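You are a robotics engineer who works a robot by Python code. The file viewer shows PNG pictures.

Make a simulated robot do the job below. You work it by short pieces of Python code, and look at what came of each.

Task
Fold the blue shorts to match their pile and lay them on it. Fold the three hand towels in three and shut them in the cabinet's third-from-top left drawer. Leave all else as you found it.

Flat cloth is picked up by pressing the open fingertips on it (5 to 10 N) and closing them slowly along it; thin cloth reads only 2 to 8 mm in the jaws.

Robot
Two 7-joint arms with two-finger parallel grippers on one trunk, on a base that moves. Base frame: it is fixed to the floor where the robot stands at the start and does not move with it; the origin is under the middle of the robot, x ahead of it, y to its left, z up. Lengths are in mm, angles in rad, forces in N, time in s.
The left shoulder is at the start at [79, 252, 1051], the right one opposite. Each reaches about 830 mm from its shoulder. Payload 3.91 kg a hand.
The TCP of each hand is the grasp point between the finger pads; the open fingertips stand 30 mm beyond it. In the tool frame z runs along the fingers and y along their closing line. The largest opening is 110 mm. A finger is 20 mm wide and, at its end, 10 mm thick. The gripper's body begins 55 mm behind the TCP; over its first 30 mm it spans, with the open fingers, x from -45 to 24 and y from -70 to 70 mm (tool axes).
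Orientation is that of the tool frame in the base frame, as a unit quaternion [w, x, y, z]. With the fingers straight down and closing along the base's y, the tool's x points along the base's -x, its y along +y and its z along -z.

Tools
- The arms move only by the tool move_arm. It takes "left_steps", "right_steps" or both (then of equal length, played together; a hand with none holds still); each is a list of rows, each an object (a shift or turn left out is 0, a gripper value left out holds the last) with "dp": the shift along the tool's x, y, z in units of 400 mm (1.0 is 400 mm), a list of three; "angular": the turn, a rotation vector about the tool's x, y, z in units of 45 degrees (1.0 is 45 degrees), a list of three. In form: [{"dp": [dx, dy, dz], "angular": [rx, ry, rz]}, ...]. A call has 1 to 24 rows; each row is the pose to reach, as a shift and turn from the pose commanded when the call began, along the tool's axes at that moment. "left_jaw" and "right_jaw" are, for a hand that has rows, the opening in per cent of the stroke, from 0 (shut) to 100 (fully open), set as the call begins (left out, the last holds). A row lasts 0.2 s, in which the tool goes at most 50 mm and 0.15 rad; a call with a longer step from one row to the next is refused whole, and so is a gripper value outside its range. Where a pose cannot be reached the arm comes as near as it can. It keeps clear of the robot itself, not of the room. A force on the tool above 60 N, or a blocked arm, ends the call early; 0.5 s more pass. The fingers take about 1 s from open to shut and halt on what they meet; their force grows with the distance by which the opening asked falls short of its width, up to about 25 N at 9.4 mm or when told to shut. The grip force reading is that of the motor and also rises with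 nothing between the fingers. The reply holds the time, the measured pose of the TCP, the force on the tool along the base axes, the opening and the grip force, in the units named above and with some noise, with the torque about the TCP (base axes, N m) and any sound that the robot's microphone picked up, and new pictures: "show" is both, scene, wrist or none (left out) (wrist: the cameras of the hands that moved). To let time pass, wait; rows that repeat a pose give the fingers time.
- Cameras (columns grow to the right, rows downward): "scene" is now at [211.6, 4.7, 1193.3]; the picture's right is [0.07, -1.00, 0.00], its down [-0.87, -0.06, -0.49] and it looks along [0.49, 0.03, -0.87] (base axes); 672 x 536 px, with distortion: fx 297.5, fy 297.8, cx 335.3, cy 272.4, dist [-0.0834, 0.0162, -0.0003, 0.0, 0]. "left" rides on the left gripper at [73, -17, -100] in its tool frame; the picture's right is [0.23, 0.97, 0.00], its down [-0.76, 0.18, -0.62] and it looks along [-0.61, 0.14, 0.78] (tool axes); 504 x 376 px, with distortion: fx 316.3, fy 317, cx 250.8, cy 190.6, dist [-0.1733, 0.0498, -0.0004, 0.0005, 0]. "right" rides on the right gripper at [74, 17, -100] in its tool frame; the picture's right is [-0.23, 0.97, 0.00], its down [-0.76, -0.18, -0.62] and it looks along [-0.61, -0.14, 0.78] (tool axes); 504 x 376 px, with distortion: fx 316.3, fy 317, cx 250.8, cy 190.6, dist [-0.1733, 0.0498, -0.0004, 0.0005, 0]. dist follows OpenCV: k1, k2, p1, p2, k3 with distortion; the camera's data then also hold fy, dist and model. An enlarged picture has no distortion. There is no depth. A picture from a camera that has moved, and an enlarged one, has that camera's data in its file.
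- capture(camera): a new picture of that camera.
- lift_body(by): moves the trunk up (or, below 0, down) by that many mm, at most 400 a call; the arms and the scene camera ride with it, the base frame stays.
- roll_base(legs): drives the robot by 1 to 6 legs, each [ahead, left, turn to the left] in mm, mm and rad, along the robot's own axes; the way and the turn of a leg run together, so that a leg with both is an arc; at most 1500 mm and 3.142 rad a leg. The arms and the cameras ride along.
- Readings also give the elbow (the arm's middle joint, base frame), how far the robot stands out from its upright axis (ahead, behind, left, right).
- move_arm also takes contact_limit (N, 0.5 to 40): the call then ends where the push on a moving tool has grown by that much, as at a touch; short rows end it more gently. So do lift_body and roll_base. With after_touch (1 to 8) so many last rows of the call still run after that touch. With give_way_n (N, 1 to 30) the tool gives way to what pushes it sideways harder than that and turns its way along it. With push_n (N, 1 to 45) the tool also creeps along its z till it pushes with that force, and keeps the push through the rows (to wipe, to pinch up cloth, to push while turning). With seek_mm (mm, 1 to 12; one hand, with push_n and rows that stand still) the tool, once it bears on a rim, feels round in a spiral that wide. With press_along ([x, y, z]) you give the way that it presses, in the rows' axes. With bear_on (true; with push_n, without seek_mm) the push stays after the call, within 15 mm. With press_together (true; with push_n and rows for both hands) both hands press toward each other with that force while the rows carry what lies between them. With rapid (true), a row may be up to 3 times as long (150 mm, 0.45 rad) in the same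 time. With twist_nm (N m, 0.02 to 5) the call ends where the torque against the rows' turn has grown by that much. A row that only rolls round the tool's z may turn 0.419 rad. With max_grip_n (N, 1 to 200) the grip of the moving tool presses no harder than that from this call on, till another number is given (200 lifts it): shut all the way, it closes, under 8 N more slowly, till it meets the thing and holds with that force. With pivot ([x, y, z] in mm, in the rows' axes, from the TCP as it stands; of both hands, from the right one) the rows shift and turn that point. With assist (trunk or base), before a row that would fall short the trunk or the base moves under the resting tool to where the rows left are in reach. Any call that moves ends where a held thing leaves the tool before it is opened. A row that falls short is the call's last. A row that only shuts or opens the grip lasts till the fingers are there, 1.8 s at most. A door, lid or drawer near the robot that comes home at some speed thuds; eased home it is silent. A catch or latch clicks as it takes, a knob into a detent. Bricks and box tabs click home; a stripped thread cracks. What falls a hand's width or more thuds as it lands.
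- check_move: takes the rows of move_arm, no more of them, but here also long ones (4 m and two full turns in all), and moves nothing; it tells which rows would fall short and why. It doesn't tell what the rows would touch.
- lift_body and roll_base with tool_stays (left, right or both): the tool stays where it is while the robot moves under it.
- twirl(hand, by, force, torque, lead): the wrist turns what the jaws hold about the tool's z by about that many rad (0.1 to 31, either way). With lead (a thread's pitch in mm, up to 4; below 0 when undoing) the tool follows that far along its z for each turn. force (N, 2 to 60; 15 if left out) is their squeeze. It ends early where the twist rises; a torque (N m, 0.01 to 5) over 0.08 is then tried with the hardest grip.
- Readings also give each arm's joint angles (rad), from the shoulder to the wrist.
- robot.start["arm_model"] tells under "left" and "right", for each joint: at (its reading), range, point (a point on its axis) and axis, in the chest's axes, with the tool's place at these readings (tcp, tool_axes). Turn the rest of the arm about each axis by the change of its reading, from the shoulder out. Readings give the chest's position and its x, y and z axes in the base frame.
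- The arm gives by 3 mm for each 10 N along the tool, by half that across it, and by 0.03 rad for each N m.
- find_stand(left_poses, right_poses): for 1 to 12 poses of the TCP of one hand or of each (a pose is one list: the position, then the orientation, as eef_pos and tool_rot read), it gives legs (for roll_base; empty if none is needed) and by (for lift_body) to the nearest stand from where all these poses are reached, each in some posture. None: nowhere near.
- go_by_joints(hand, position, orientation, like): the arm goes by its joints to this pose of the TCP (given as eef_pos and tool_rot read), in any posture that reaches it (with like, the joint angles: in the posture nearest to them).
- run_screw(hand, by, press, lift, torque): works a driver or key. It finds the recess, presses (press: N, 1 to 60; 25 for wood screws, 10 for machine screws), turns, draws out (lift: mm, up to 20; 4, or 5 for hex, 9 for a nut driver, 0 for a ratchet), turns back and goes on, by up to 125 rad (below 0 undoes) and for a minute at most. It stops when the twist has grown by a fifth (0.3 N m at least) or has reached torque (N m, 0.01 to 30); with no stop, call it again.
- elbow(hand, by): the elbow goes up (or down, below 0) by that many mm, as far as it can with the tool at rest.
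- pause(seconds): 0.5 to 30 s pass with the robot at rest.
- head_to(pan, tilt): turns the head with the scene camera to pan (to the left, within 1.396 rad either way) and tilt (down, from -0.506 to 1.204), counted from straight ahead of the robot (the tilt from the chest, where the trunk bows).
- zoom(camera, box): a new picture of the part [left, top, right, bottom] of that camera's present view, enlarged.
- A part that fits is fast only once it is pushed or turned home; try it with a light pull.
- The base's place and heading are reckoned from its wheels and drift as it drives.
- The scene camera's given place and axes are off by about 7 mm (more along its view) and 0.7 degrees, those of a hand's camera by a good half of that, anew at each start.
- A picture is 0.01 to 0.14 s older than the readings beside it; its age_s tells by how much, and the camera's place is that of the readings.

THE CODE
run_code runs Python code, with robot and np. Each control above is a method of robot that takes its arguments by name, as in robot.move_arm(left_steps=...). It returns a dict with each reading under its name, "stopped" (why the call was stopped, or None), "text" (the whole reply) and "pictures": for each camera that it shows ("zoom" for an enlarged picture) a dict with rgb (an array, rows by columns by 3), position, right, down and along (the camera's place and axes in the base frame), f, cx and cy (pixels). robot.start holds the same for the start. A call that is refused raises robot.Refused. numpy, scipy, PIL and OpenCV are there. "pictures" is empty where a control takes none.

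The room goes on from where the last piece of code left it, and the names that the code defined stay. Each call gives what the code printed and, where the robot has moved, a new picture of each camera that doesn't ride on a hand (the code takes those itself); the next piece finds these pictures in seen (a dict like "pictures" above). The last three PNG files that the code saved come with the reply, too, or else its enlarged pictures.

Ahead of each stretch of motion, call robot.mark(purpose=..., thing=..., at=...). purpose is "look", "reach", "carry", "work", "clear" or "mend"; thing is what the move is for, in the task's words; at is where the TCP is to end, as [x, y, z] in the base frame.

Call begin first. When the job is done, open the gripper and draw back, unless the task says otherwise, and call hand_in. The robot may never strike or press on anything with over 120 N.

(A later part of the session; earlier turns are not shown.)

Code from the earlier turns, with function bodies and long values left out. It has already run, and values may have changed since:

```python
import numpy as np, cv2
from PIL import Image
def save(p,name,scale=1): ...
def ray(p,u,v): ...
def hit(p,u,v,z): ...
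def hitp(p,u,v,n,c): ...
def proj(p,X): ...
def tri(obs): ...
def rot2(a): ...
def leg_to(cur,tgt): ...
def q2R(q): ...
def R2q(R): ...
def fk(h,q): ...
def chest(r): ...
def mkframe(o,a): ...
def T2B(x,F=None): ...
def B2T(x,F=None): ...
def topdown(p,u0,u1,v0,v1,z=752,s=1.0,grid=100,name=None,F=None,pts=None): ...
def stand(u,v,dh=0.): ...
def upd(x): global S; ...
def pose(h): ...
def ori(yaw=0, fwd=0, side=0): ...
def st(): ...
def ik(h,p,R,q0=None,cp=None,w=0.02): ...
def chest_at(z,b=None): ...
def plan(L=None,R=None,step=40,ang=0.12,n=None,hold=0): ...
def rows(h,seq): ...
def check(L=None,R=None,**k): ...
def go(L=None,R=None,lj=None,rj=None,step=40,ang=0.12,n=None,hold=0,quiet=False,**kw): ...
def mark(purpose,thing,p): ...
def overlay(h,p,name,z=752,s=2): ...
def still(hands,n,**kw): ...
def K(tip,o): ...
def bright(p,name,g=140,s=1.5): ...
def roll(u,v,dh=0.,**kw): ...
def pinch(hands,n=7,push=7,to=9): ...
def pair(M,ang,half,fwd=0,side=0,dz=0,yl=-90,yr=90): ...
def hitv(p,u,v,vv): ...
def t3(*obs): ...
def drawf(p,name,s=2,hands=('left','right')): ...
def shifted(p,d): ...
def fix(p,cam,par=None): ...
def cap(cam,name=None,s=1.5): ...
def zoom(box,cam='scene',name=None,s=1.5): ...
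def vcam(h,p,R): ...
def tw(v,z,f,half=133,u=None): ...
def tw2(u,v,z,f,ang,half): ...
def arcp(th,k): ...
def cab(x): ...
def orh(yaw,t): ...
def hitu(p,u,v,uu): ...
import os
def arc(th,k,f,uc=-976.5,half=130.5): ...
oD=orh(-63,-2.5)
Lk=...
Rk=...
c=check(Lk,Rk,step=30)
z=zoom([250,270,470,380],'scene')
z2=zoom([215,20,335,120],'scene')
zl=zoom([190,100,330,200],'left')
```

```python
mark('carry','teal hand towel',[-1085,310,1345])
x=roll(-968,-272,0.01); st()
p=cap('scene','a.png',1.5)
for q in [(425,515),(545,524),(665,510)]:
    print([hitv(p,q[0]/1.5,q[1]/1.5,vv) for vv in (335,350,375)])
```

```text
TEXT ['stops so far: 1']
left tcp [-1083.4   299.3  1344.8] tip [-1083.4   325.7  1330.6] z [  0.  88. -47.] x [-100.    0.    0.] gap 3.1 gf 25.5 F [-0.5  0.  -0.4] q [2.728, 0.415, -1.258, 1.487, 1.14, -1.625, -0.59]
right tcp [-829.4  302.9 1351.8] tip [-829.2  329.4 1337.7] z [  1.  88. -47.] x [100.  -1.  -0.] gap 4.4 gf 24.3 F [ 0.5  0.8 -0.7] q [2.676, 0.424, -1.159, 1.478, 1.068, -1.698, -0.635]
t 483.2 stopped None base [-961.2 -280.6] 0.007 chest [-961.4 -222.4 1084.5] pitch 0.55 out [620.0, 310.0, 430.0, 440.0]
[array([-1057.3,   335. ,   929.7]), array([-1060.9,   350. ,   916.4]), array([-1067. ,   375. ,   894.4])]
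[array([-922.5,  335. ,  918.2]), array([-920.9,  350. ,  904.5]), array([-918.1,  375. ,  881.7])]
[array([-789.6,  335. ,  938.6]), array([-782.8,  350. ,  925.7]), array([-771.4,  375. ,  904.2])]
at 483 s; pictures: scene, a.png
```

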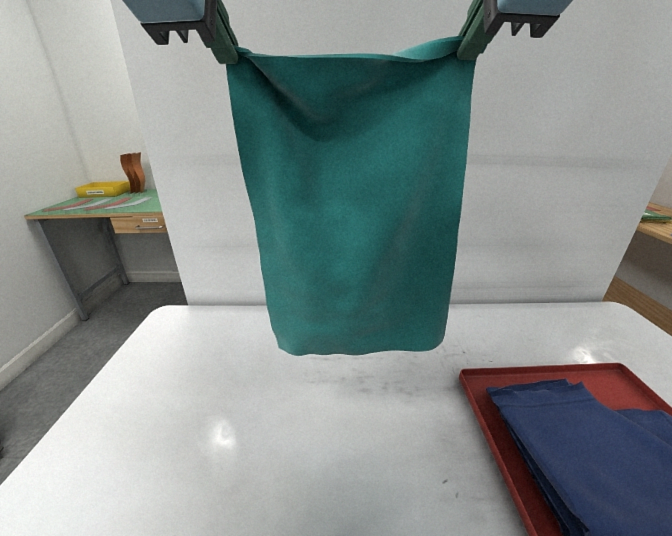

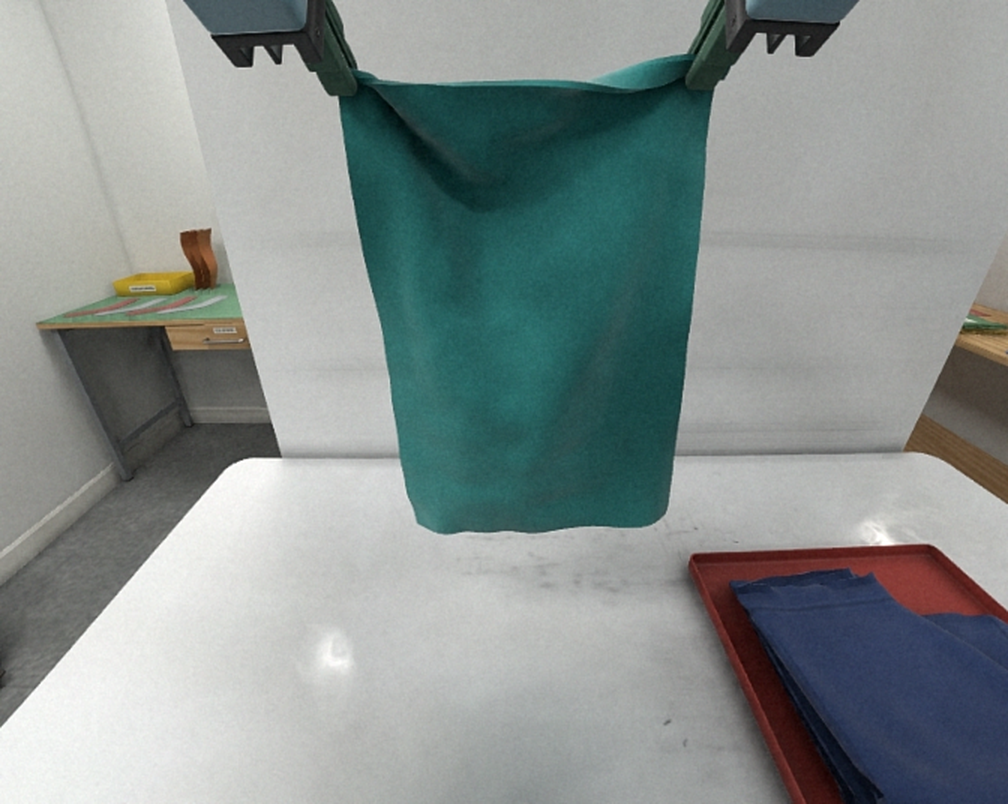

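```python
U=-962
def tt(v,z,f,half=133,dz=-14,dv=0):
    l,r=pair([U,v,z-dz],0,half,f,dz=dz); return (l[0]+[0,dv,0],l[1]),r
ks=[tt(392,1278,56),tt(421,1215,50)]
k2=[tt(423,1198,48),tt(401,1160,44),tt(211,1015,25),tt(42,888,0)]
c=check([k[0] for k in ks+k2],[k[1] for k in ks+k2],step=30)
if 'every row' in c['text']:
    mark('carry','teal hand towel',k2[-1][0][0])
    x=go([k[0] for k in ks],[k[1] for k in ks],step=25)
    p=cap('scene','a.png',1.5)
```

```text
rows 22 every row is in reach
TEXT ["left joints allow a turn about the tool's z of: [2.269, -4.363]", "right joints allow a turn about the tool's z of: [4.538, -2.269]", 'stops so far: 1']
left tcp [-1095.4   397.9  1248.4] tip [-1095.2   420.9  1229.1] z [  0.  77. -64.] x [-100.    0.   -0.] gap 3.1 gf 24.9 F [ 0.   0.  -0.6] q [2.557, 0.342, -1.325, 1.21, 1.166, -1.497, -0.747]
right tcp [-828.7  398.5 1234.2] tip [-828.8  421.5 1215. ] z [ -0.  77. -64.] x [100.  -0.  -0.] gap 4.4 gf 25.1 F [-0.4  0.5 -0.5] q [2.478, 0.375, -1.234, 1.285, 1.072, -1.557, -0.73]
t 487.4 stopped None base [-961.4 -280.6] 0.007 chest [-961.9 -222.7 1084.2] pitch 0.55 out [710.0, 310.0, 410.0, 430.0]
at 488 s; pictures: scene, a.png
```

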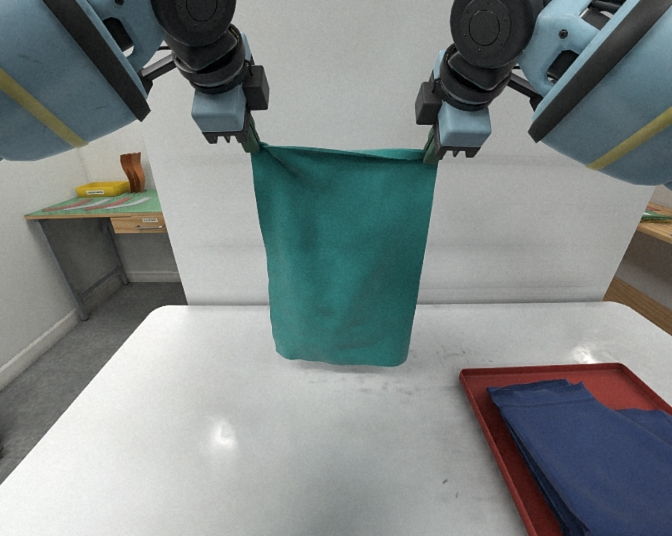

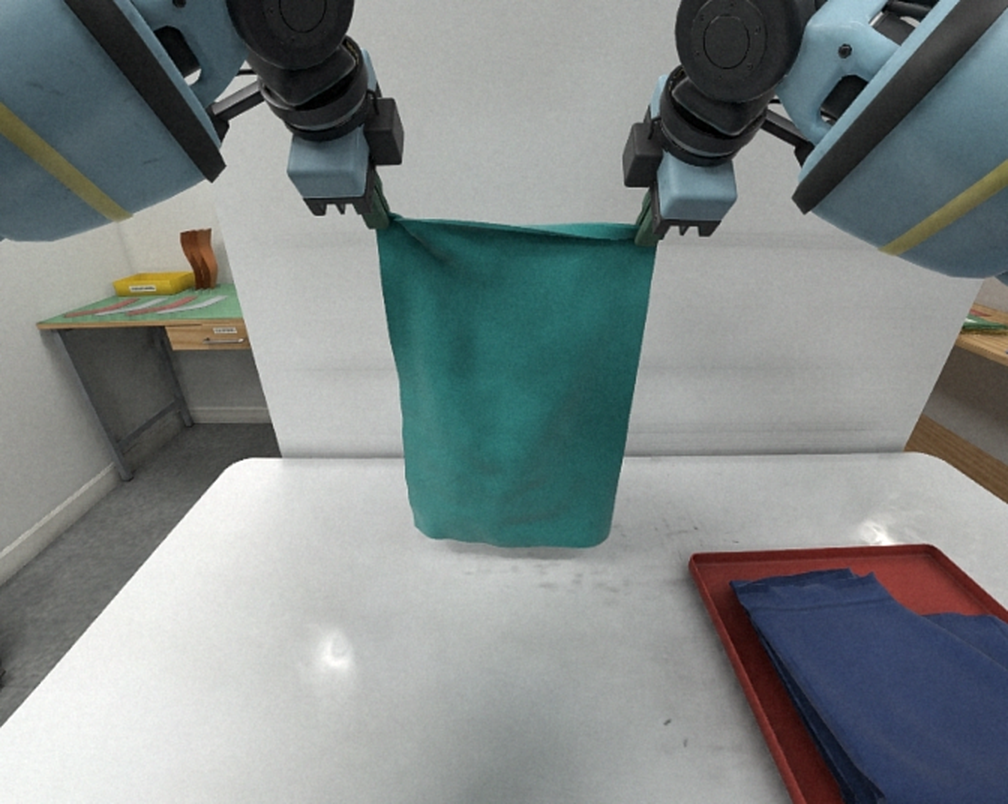

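```python
x=go([k[0] for k in k2],[k[1] for k in k2],step=30)
upd(robot.head_to(pan=0,tilt=0.9))
p=cap('scene','a.png',1.5)
topdown(p,-1250,-700,-50,500,z=754,s=1.6,grid=50,name='b.png')
pl=cap('left'); pr=cap('right'); Image.fromarray(np.hstack([pl['rgb'],pr['rgb']])).resize((1512,564),Image.LANCZOS).save('c.png')
```

```text
TEXT ["left joints allow a turn about the tool's z of: [3.142, -2.793]", "right joints allow a turn about the tool's z of: [2.793, -3.142]", 'stops so far: 1']
left tcp [-1094.6    41.2   932.1] tip [-1094.8    41.3   902.1] z [  -0.    0. -100.] x [-100.   -1.    0.] gap 2.9 gf 25.2 F [ 0.8 -0.1 -0.6] q [2.101, 0.66, -1.37, 2.428, 1.705, -1.709, 0.201]
right tcp [-826.8   40.8  919.4] tip [-826.7   40.7  889.4] z [   0.   -0. -100.] x [100.   0.   0.] gap 4.2 gf 25.0 F [-1.   0.5  0.1] q [2.101, 0.696, -1.419, 2.454, 1.677, -1.674, 0.201]
t 493.4 stopped None base [-961.4 -280.6] 0.007 chest [-961.8 -223.1 1086.1] pitch 0.548 out [420.0, 310.0, 500.0, 510.0]
at 495 s; pictures: scene, a.png, b.png, c.png
```

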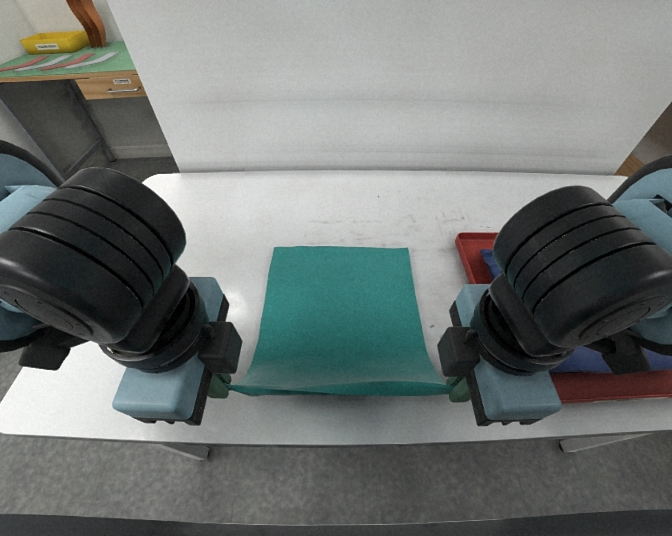

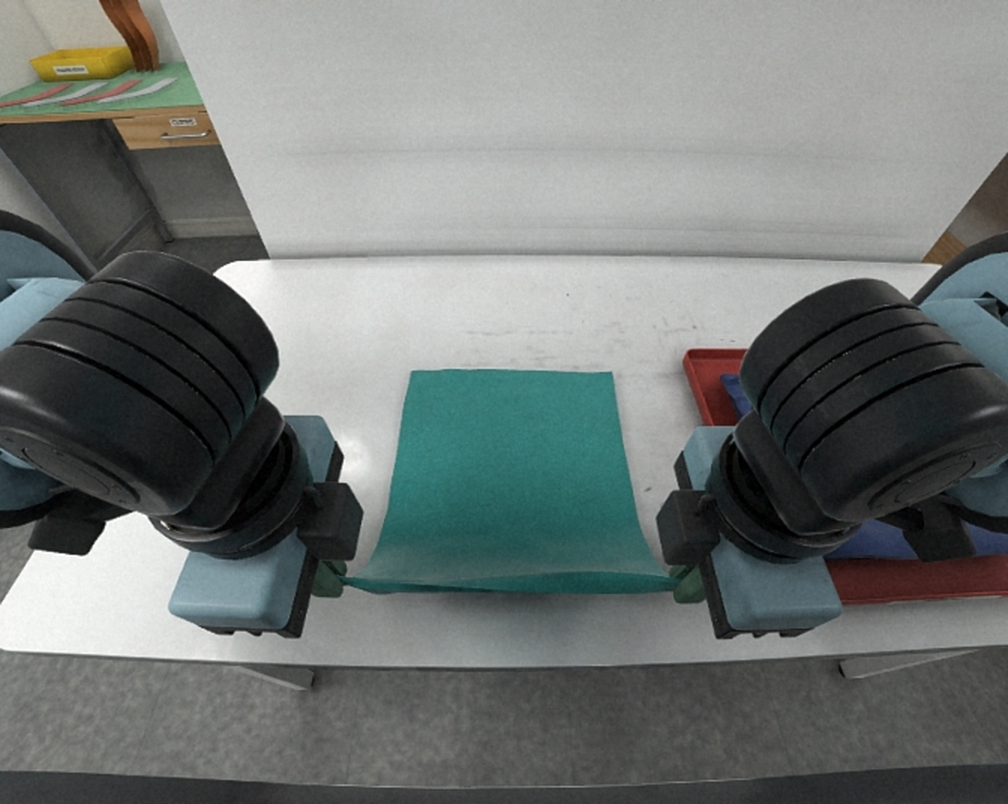

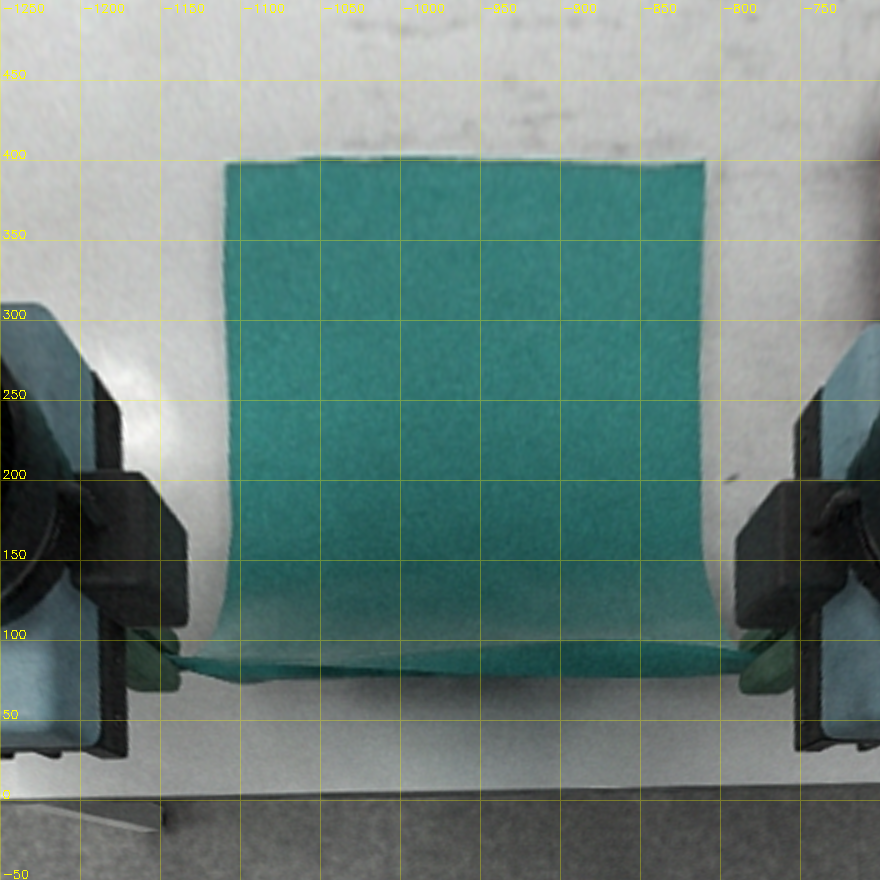

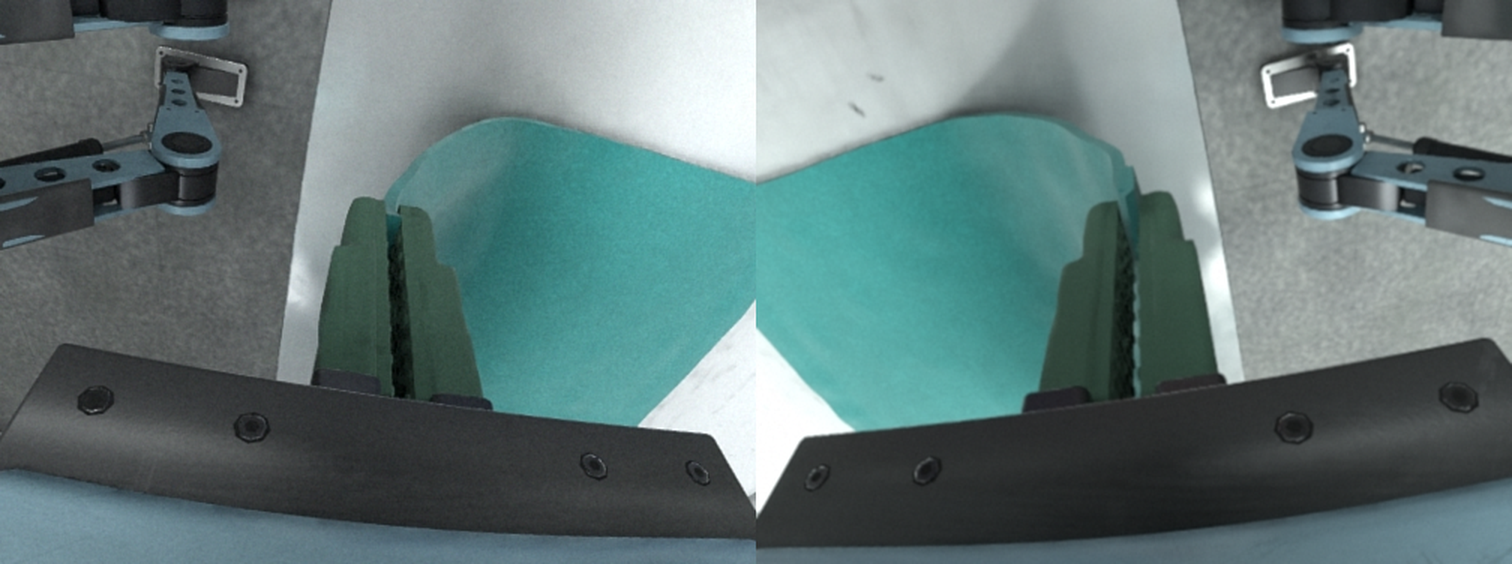

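```python
uL,uR=-1093,-829
def two(vl,zl,vr,zr,f,yaw=0): return K([uL,vl,zl],ori(-90+yaw,f)),K([uR,vr,zr],ori(90+yaw,f))
ks=[two(60,891,60,878,0),two(121,865,115,853,-9),two(176,823,165,816,-21),two(203,771,190,774,-30)]
c=check([k[0] for k in ks],[k[1] for k in ks],step=25)
kk=[pair([-960,383,762],0,131,-2)]
c2=check([k[0] for k in kk],[k[1] for k in kk])
if 'every row' in c['text']:
    mark('work','teal hand towel',ks[-1][0][0])
    x=go([k[0] for k in ks],[k[1] for k in ks],step=25)
    p=cap('scene','a.png',1.5)
    topdown(p,-1200,-750,50,450,z=757,s=2,grid=50,name='b.png')
    pl=cap('left'); pr=cap('right'); Image.fromarray(np.hstack([pl['rgb'],pr['rgb']])).resize((1512,564),Image.LANCZOS).save('c.png')
```

```text
rows 10 every row is in reach
rows 10 every row is in reach
TEXT ["left joints allow a turn about the tool's z of: [2.269, -3.665]", "right joints allow a turn about the tool's z of: [3.665, -2.443]", 'stops so far: 1']
left tcp [-1092.8   217.2   796.6] tip [-1092.8   202.2   770.6] z [  0. -50. -87.] x [-100.    0.   -0.] gap 2.9 gf 25.3 F [0.4 0.4 0.1] q [1.864, 0.384, -1.503, 1.293, 1.765, -1.801, -0.642]
right tcp [-829.1  204.7  799.4] tip [-829.1  189.7  773.4] z [  0. -50. -87.] x [100.  -0.   0.] gap 4.2 gf 24.9 F [0.5 0.3 0.7] q [1.874, 0.45, -1.524, 1.4, 1.794, -1.775, -0.579]
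t 497.1 stopped None base [-961.4 -280.6] 0.007 chest [-961.9 -223.  1085.3] pitch 0.549 out [660.0, 310.0, 420.0, 440.0]
at 497 s; pictures: scene, a.png, b.png, c.png
```

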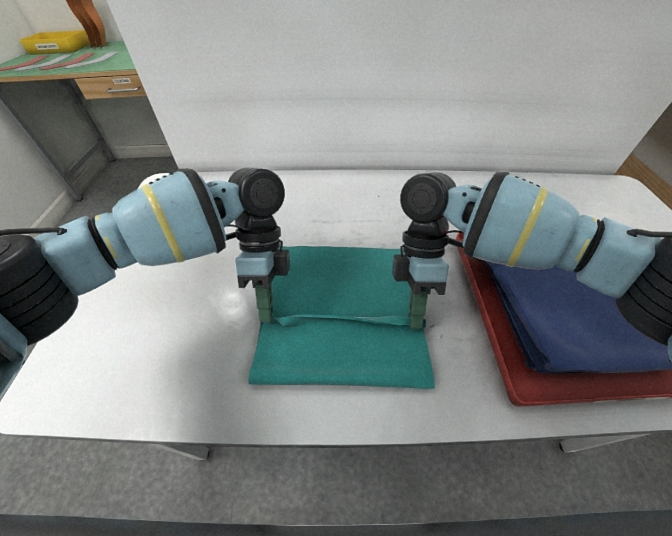

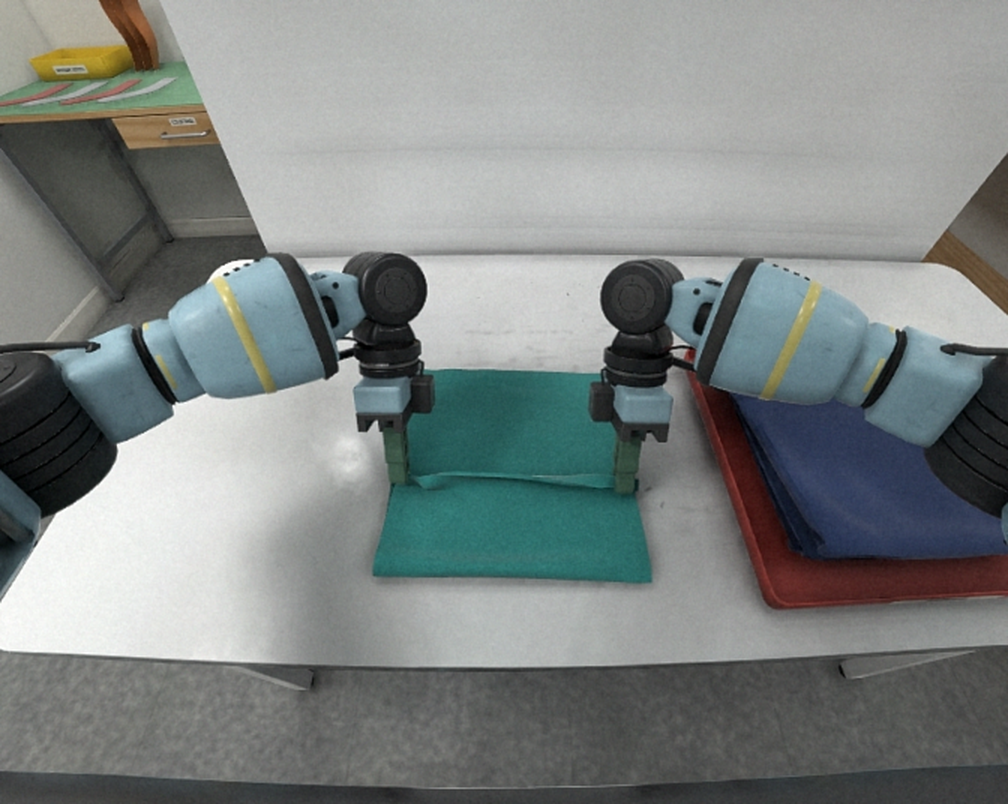

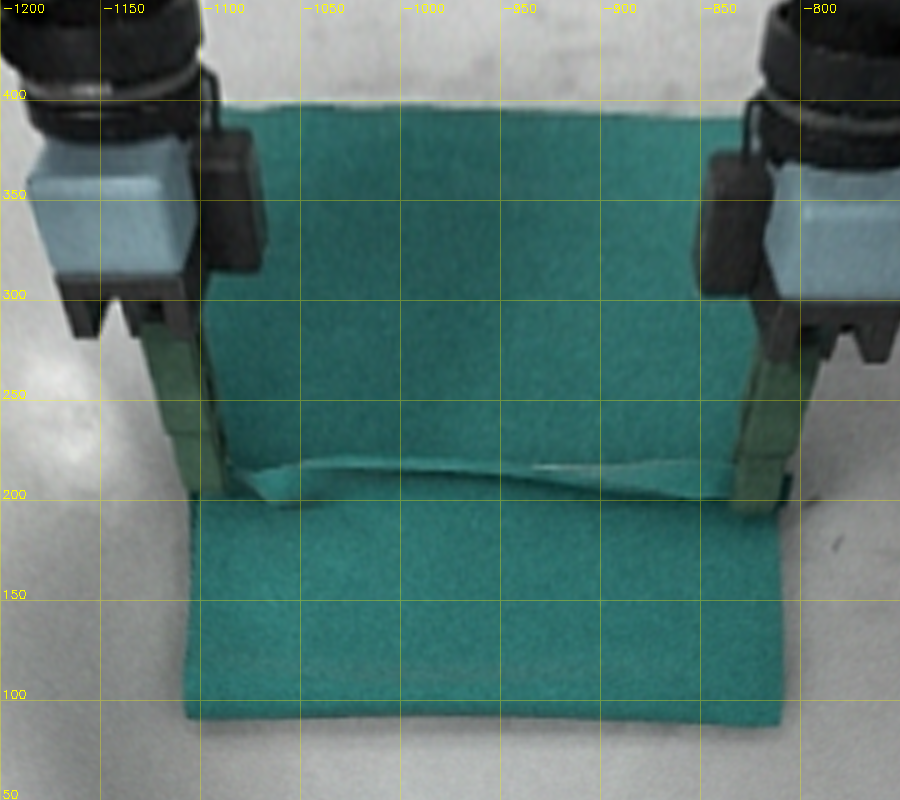

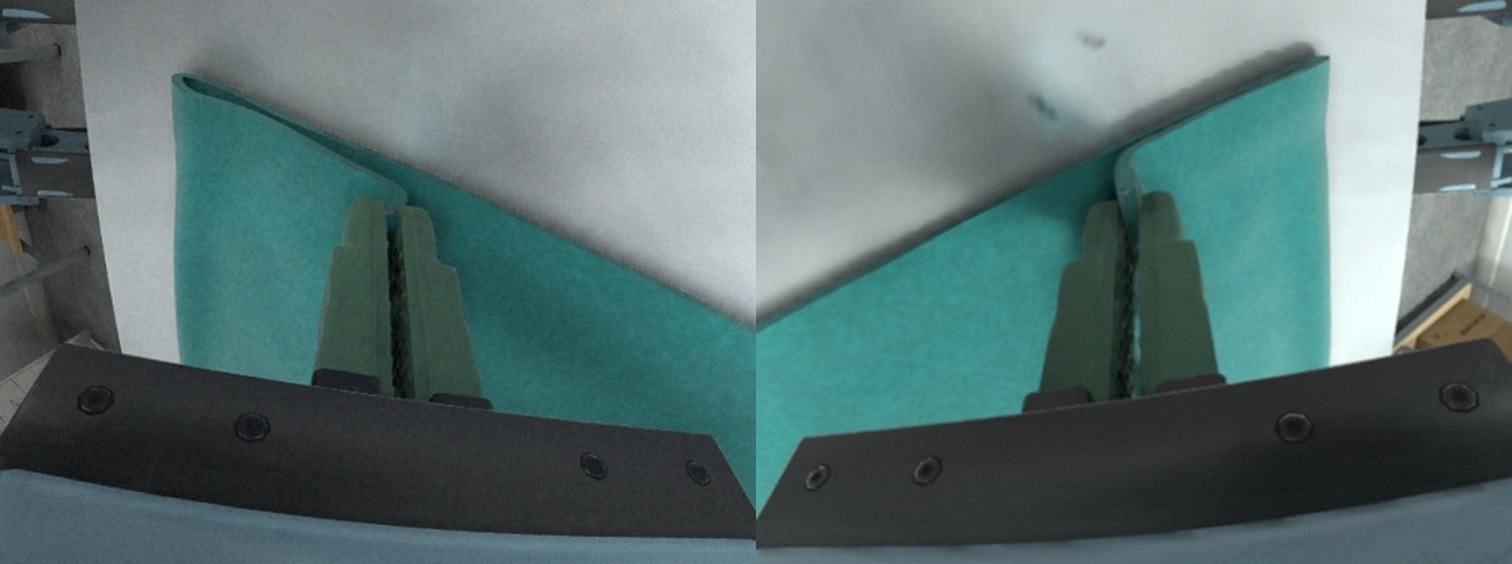

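```python
mark('reach','teal hand towel',[-1089,379,830])
k=two(205,776,192,779,-27)
x=go([k[0]],[k[1]],lj=32,rj=32,n=2,quiet=True)
ks=[two(216,773,207,776,-15),two(240,767,236,770,-3),two(264,769,262,772,-2),two(325,800,322,803,-2)]
ks.append((K([-1089,381,800],ori(-90.5,-2)),K([-831.5,378,803],ori(89.5,-2))))
x=go([k[0] for k in ks],[k[1] for k in ks],step=22)
p=cap('scene','a.png',1.5)
topdown(p,-1200,-750,50,450,z=757,s=2,grid=50,name='b.png')
pl=cap('left'); pr=cap('right'); overlay('left',pl,'l.png',755,1.5); overlay('right',pr,'r.png',757,1.5)
Image.fromarray(np.hstack([np.array(Image.open('l.png')),np.array(Image.open('r.png'))])).save('c.png')
os.remove('l.png'); os.remove('r.png')
```

```text
TEXT ["left joints allow a turn about the tool's z of: [2.269, -3.665]", "right joints allow a turn about the tool's z of: [3.665, -2.443]", 'stops so far: 1']
TEXT ["left joints allow a turn about the tool's z of: [1.92, -4.014]", "right joints allow a turn about the tool's z of: [3.84, -2.094]", 'stops so far: 1']
left tcp [-1089.8   382.3   829.4] tip [-1089.8   381.1   799.4] z [  -0.   -4. -100.] x [-100.    1.    0.] gap 34.9 gf 0.1 F [-0.2 -0.2 -0.5] q [2.0, 0.164, -1.497, 0.794, 1.47, -1.559, -0.963]
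right tcp [-832.2  378.4  833.8] tip [-832.1  377.6  803.8] z [   0.   -3. -100.] x [100.  -1.   0.] gap 35.4 gf 0.1 F [0.6 0.3 0.1] q [2.007, 0.241, -1.508, 0.909, 1.477, -1.557, -0.887]
t 500.9 stopped None base [-961.4 -280.6] 0.007 chest [-961.9 -222.8 1085.1] pitch 0.55 out [720.0, 310.0, 340.0, 370.0]
at 501 s; pictures: scene, a.png, b.png, c.png
```

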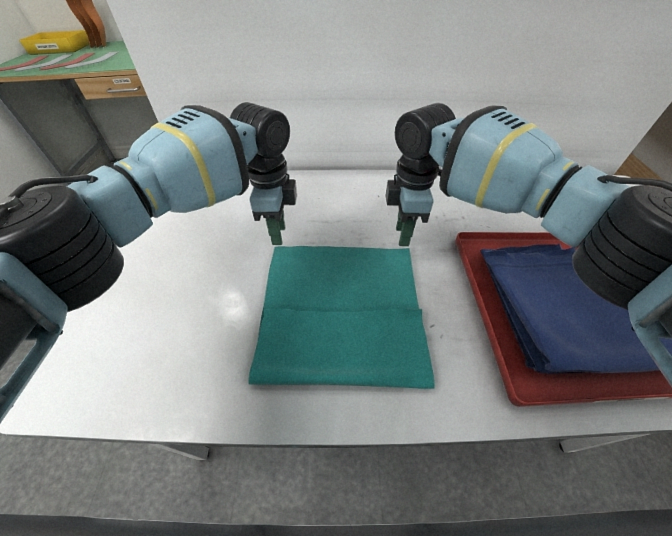

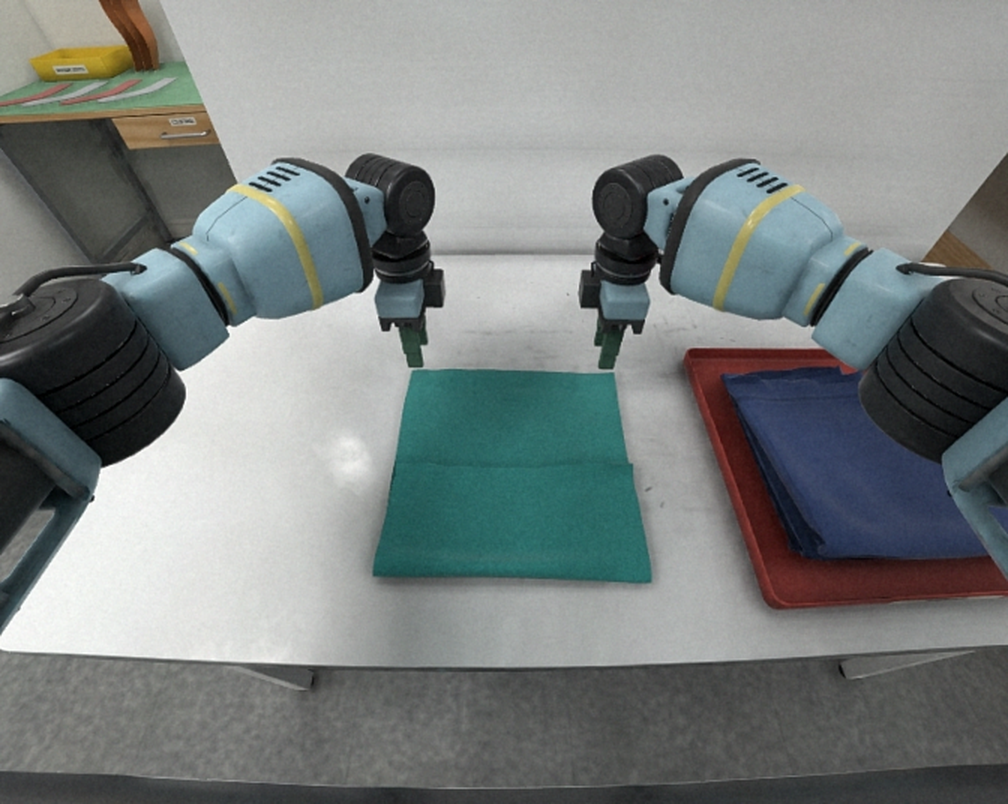

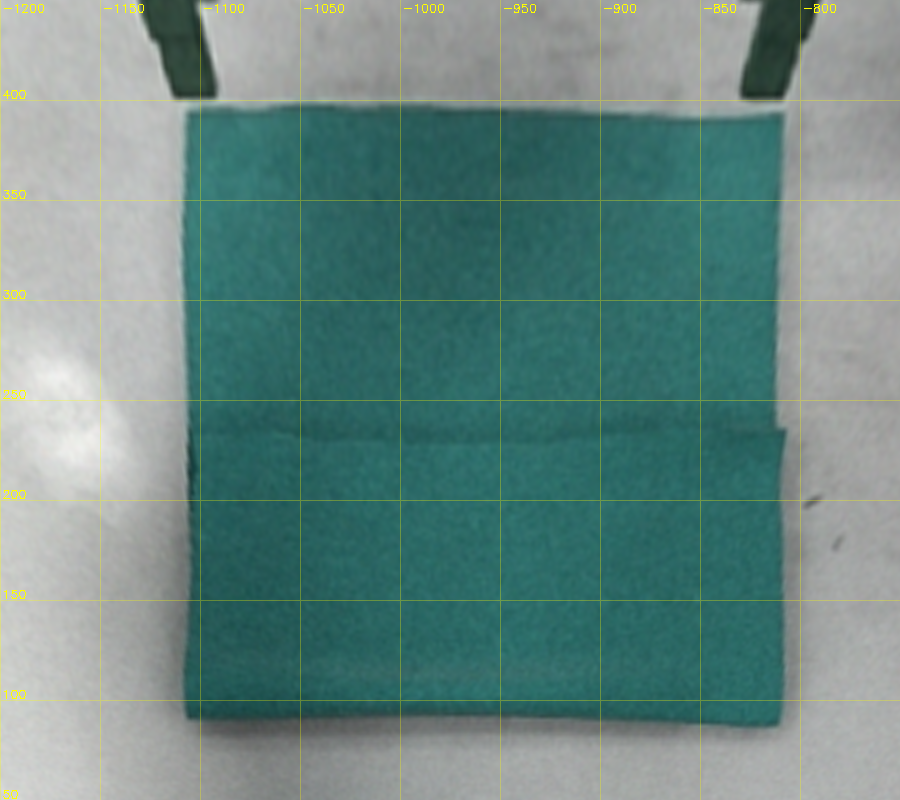

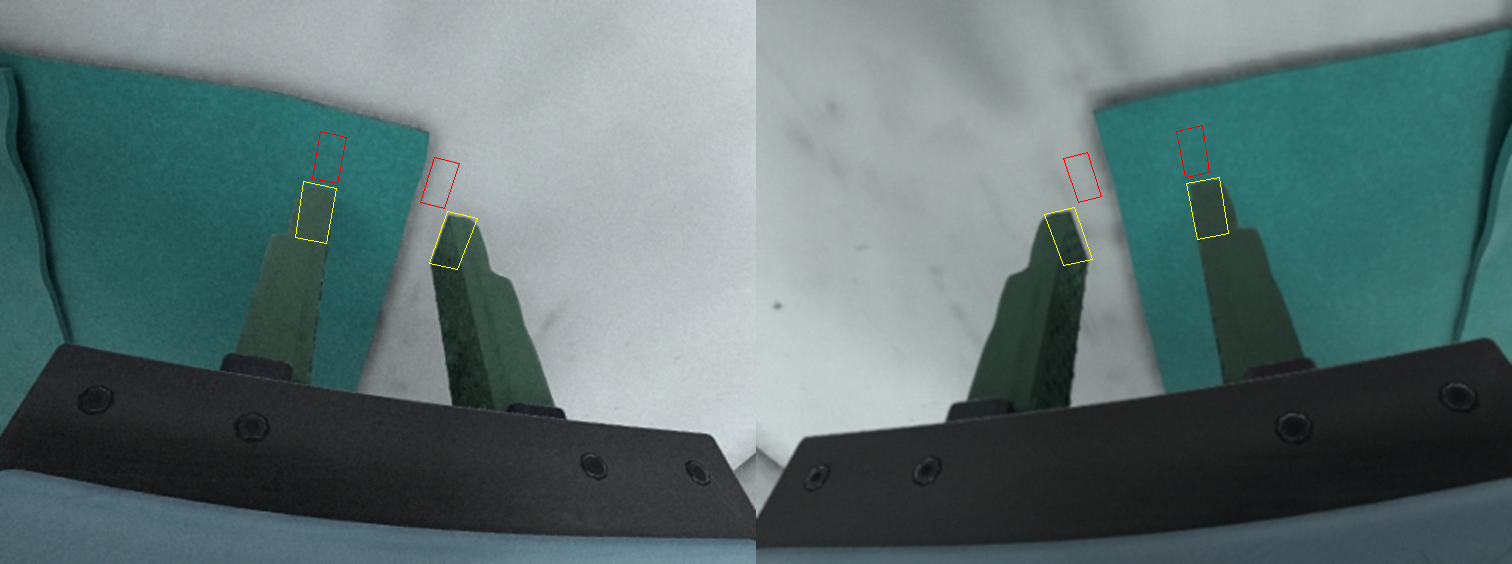

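```python
kl,kr=K([-1089,379.7,762],ori(-90.5,-2)),K([-830,376.5,765],ori(89.5,-2))
mark('reach','teal hand towel',kl[0])
x=go([kl],[kr],lj=34,rj=34,step=20,quiet=True)
still(['left','right'],6,push_n=7)
pinch(['left','right'],n=3); st()
p=cap('scene'); topdown(p,-1200,-750,50,450,z=758,s=2,grid=50,name='a.png')
pl=cap('left'); pr=cap('right'); Image.fromarray(np.hstack([pl['rgb'],pr['rgb']])).resize((1512,564),Image.LANCZOS).save('c.png')
```

```text
TEXT ["left joints allow a turn about the tool's z of: [1.92, -4.014]", "right joints allow a turn about the tool's z of: [3.84, -2.094]", 'stops so far: 1']
TEXT ['stops so far: 1']
TEXT ['stops so far: 1']
slow [(8.7, 1.4), (9.9, 2.5)] 506.5
TEXT ['stops so far: 1']
full [(4.9, 18.7), (4.4, 25.3)] 507.9
left tcp [-1088.    379.2   781.5] tip [-1088.    378.3   751.5] z [  -0.   -3. -100.] x [-100.    1.    0.] gap 4.9 gf 18.7 F [-0.7 -1.1  8.4] q [1.922, 0.145, -1.497, 0.756, 1.422, -1.485, -0.981]
right tcp [-830.   376.3  786. ] tip [-830.1  375.2  756. ] z [  -0.   -4. -100.] x [100.  -1.  -0.] gap 4.4 gf 25.3 F [-0.5  0.2  6.4] q [1.927, 0.22, -1.504, 0.852, 1.436, -1.494, -0.923]
t 507.9 stopped None base [-961.4 -280.6] 0.007 chest [-962.  -224.2 1085. ] pitch 0.548 out [720.0, 310.0, 340.0, 370.0]
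at 508 s; pictures: scene, a.png, c.png
```

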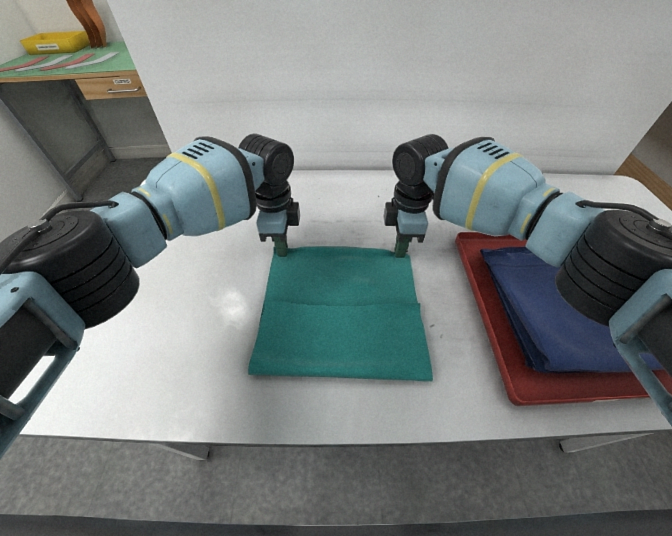

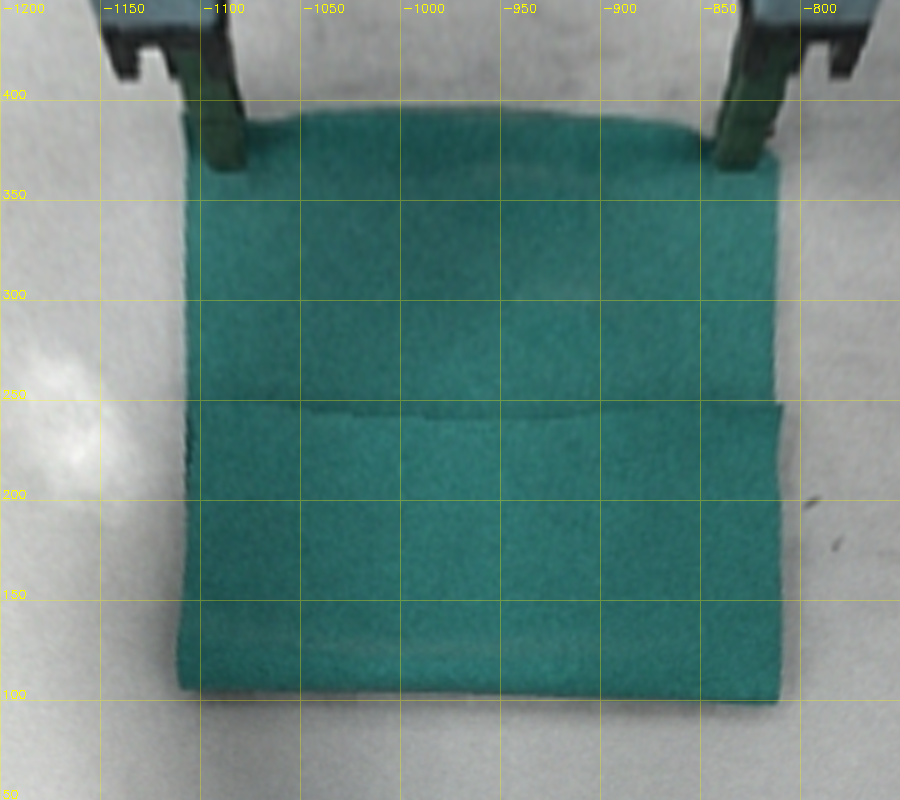

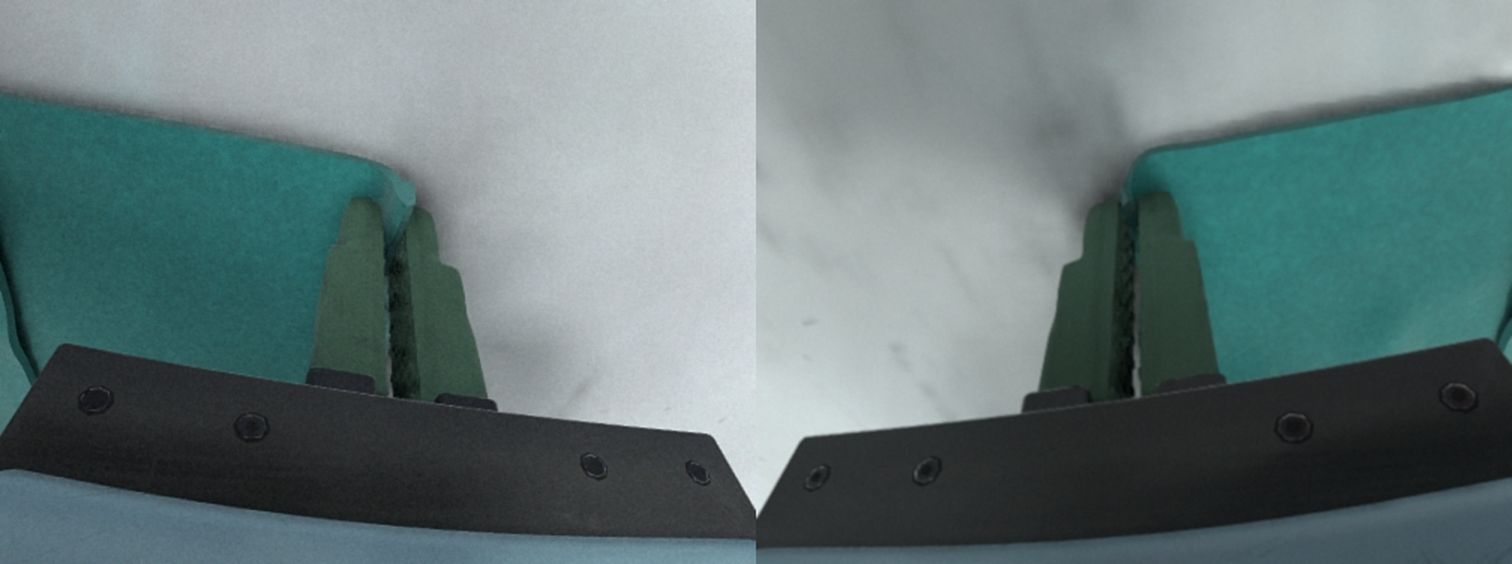

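```python
cv,R_=252,125
def arc(th,k,f,uc=-959,half=128.5): 
    return pair([uc-(1-np.cos(np.radians(th)))*0.8,cv+k*R_*np.cos(np.radians(th)),756+k*R_*np.sin(np.radians(th))],-1.0,half,f,dz=3)
ks=[arc(18,.99,0),arc(55,.97,6),arc(90,.96,14),arc(125,.95,24),arc(150,.96,31),pair([-960.5,137,780],-1.2,128.5,34,dz=3)]
c=check([k[0] for k in ks],[k[1] for k in ks],step=24)
if 'every row' in c['text']:
    mark('work','teal hand towel',ks[-1][0][0])
    x=go([k[0] for k in ks],[k[1] for k in ks],step=24)
    p=cap('scene'); topdown(p,-1200,-750,50,450,z=762,s=2,grid=50,name='b.png')
    pl=cap('left'); pr=cap('right'); Image.fromarray(np.hstack([pl['rgb'],pr['rgb']])).resize((1512,564),Image.LANCZOS).save('c.png')
```

```text
rows 16 every row is in reach
TEXT ["left joints allow a turn about the tool's z of: [4.014, -4.363]", "right joints allow a turn about the tool's z of: [4.363, -4.014]", 'stops so far: 1']
off target left [ 0.5  0.3 -5. ] 0.005
off target right [-0.1 -0.1 -4.3] 0.003
left tcp [-1088.5   123.2   799.9] tip [-1088.5   140.    775.1] z [ -0.  56. -83.] x [-100.    1.    1.] gap 4.6 gf 17.9 F [-0.7 -0.3 -0.5] q [1.836, 0.639, -1.765, 2.419, 0.567, -1.651, 0.211]
right tcp [-832.1  117.4  803.6] tip [-832.1  134.1  778.7] z [  0.  56. -83.] x [100.  -2.  -1.] gap 3.7 gf 25.0 F [ 0.4  0.6 -0.1] q [1.843, 0.668, -1.772, 2.459, 0.574, -1.669, 0.278]
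t 511.6 stopped None base [-961.4 -280.6] 0.007 chest [-961.7 -223.  1084.9] pitch 0.55 out [430.0, 310.0, 490.0, 500.0]
at 512 s; pictures: scene, b.png, c.png
```

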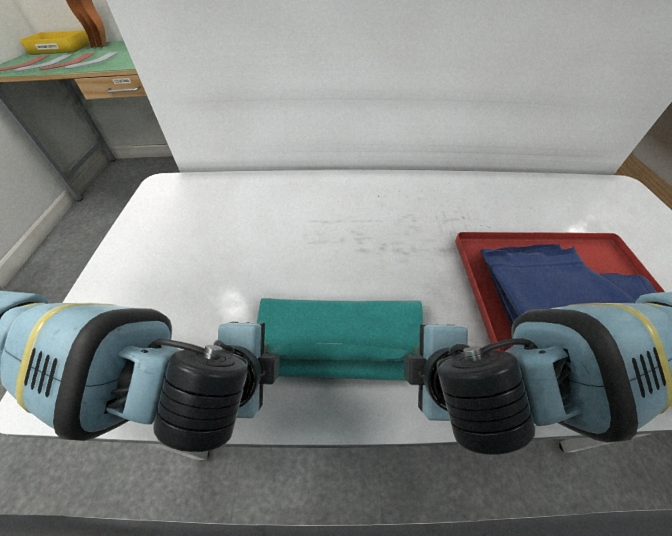

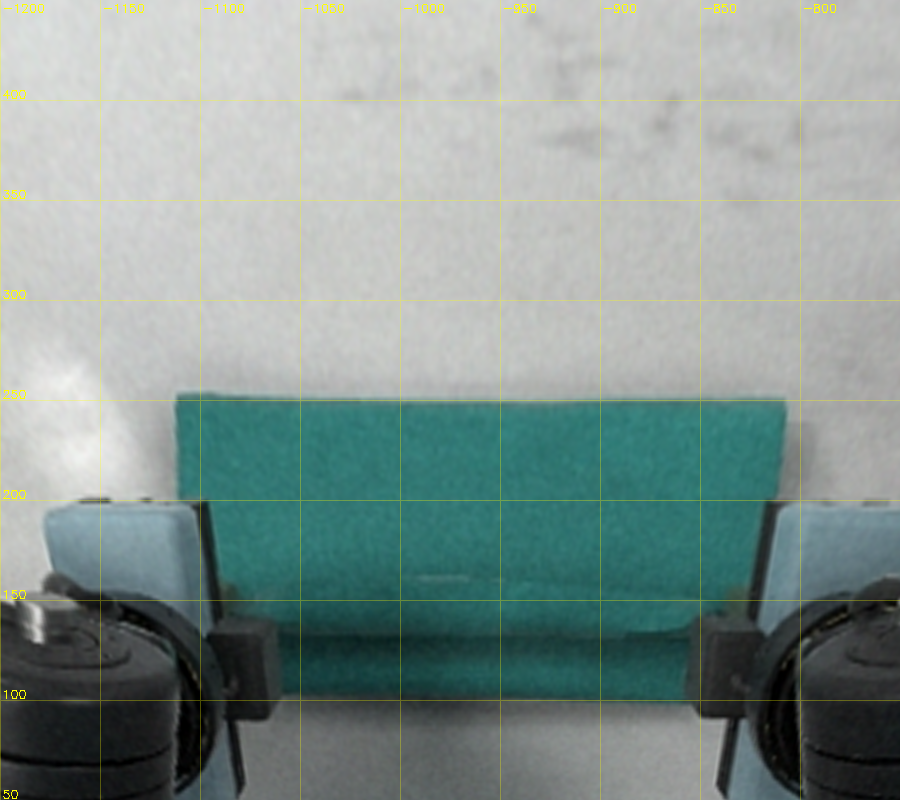

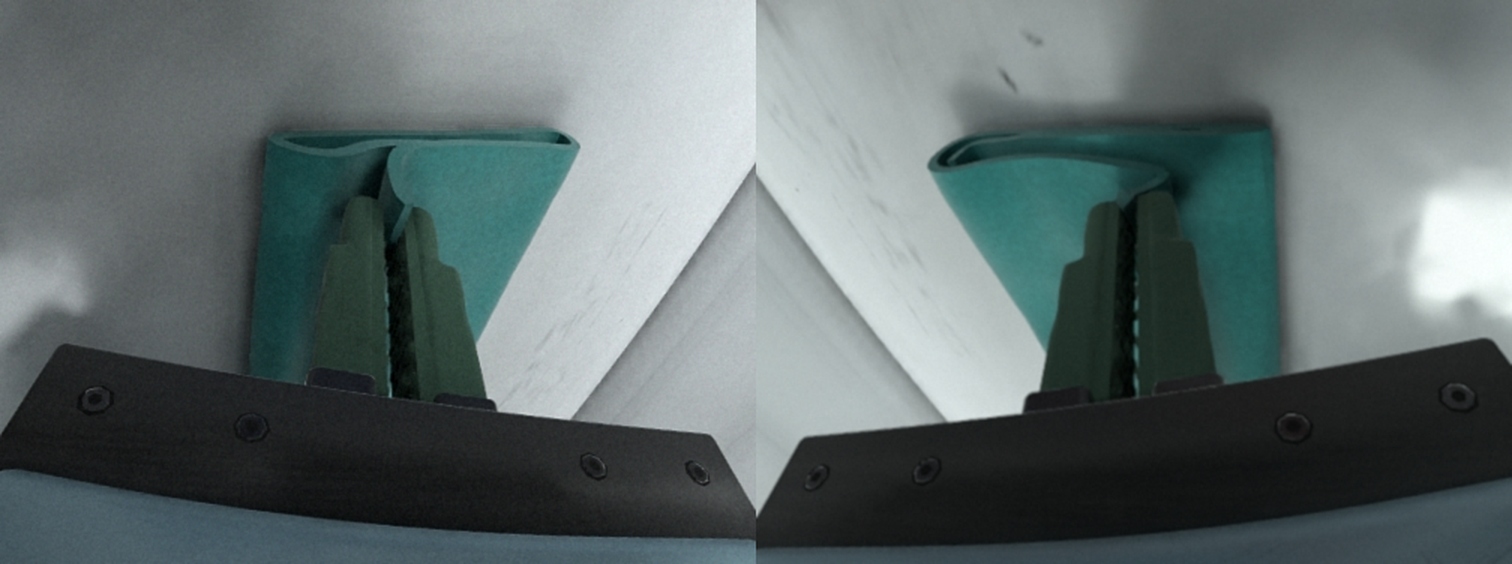

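```python
A_=-1.2; uc=-960.5
k0=pair([uc,135,779],A_,128.5,31,dz=3)
ks=[pair([uc,124,777],A_,128.5,18,dz=3),pair([uc,100,772],A_,128.5,5,dz=3),pair([uc,80,775],A_,128.5,3,dz=3),pair([uc,72,815],A_,128.5,2,dz=3)]
Lk=[k[0] for k in ks]+[K([-1040,120,870],ori(-50,0,-4)),K([-958,176,850],ori(-3,0,-8))]
Rk=[k[1] for k in ks]+[K([-790,100,875],ori(75,3)),K([-745,140,900],ori(60,5))]
c=check([k0[0]]+Lk,[k0[1]]+Rk,step=25)
if 'every row' in c['text']:
    mark('clear','teal hand towel',Lk[-1][0])
    x=go([k0[0]],[k0[1]],lj=30,rj=30,n=2,quiet=True)
    x=go(Lk,Rk,step=25,ang=0.14)
    p=cap('scene','a.png'); topdown(p,-1200,-750,50,450,z=762,s=2,grid=50,name='b.png')
    pl=cap('left'); pr=cap('right'); Image.fromarray(np.hstack([pl['rgb'],pr['rgb']])).resize((1512,564),Image.LANCZOS).save('c.png')
```

```text
rows 20 every row is in reach
TEXT ["left joints allow a turn about the tool's z of: [3.84, -3.665]", "right joints allow a turn about the tool's z of: [3.491, -4.014]", 'stops so far: 1']
TEXT ["left joints allow a turn about the tool's z of: [4.363, -1.571]", "right joints allow a turn about the tool's z of: [2.618, -3.142]", 'stops so far: 1']
left tcp [-954.4  176.8  879.1] tip [-958.7  176.6  849.4] z [-14.  -1. -99.] x [  -5. -100.    1.] gap 32.6 gf 0.1 F [-0.5 -0.4 -0.4] q [2.087, 0.129, -1.562, 1.634, 1.538, -1.723, 1.442]
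right tcp [-745.4  138.3  929.6] tip [-745.3  140.7  899.7] z [   0.    8. -100.] x [ 87. -50.  -4.] gap 32.6 gf 0.0 F [0.6 0.2 0. ] q [2.073, 0.946, -1.37, 2.248, 1.574, -1.7, 0.26]
t 516.5 stopped None base [-961.4 -280.6] 0.007 chest [-961.8 -223.1 1086.4] pitch 0.548 out [510.0, 310.0, 320.0, 570.0]
at 516 s; pictures: scene, a.png, b.png, c.png
```

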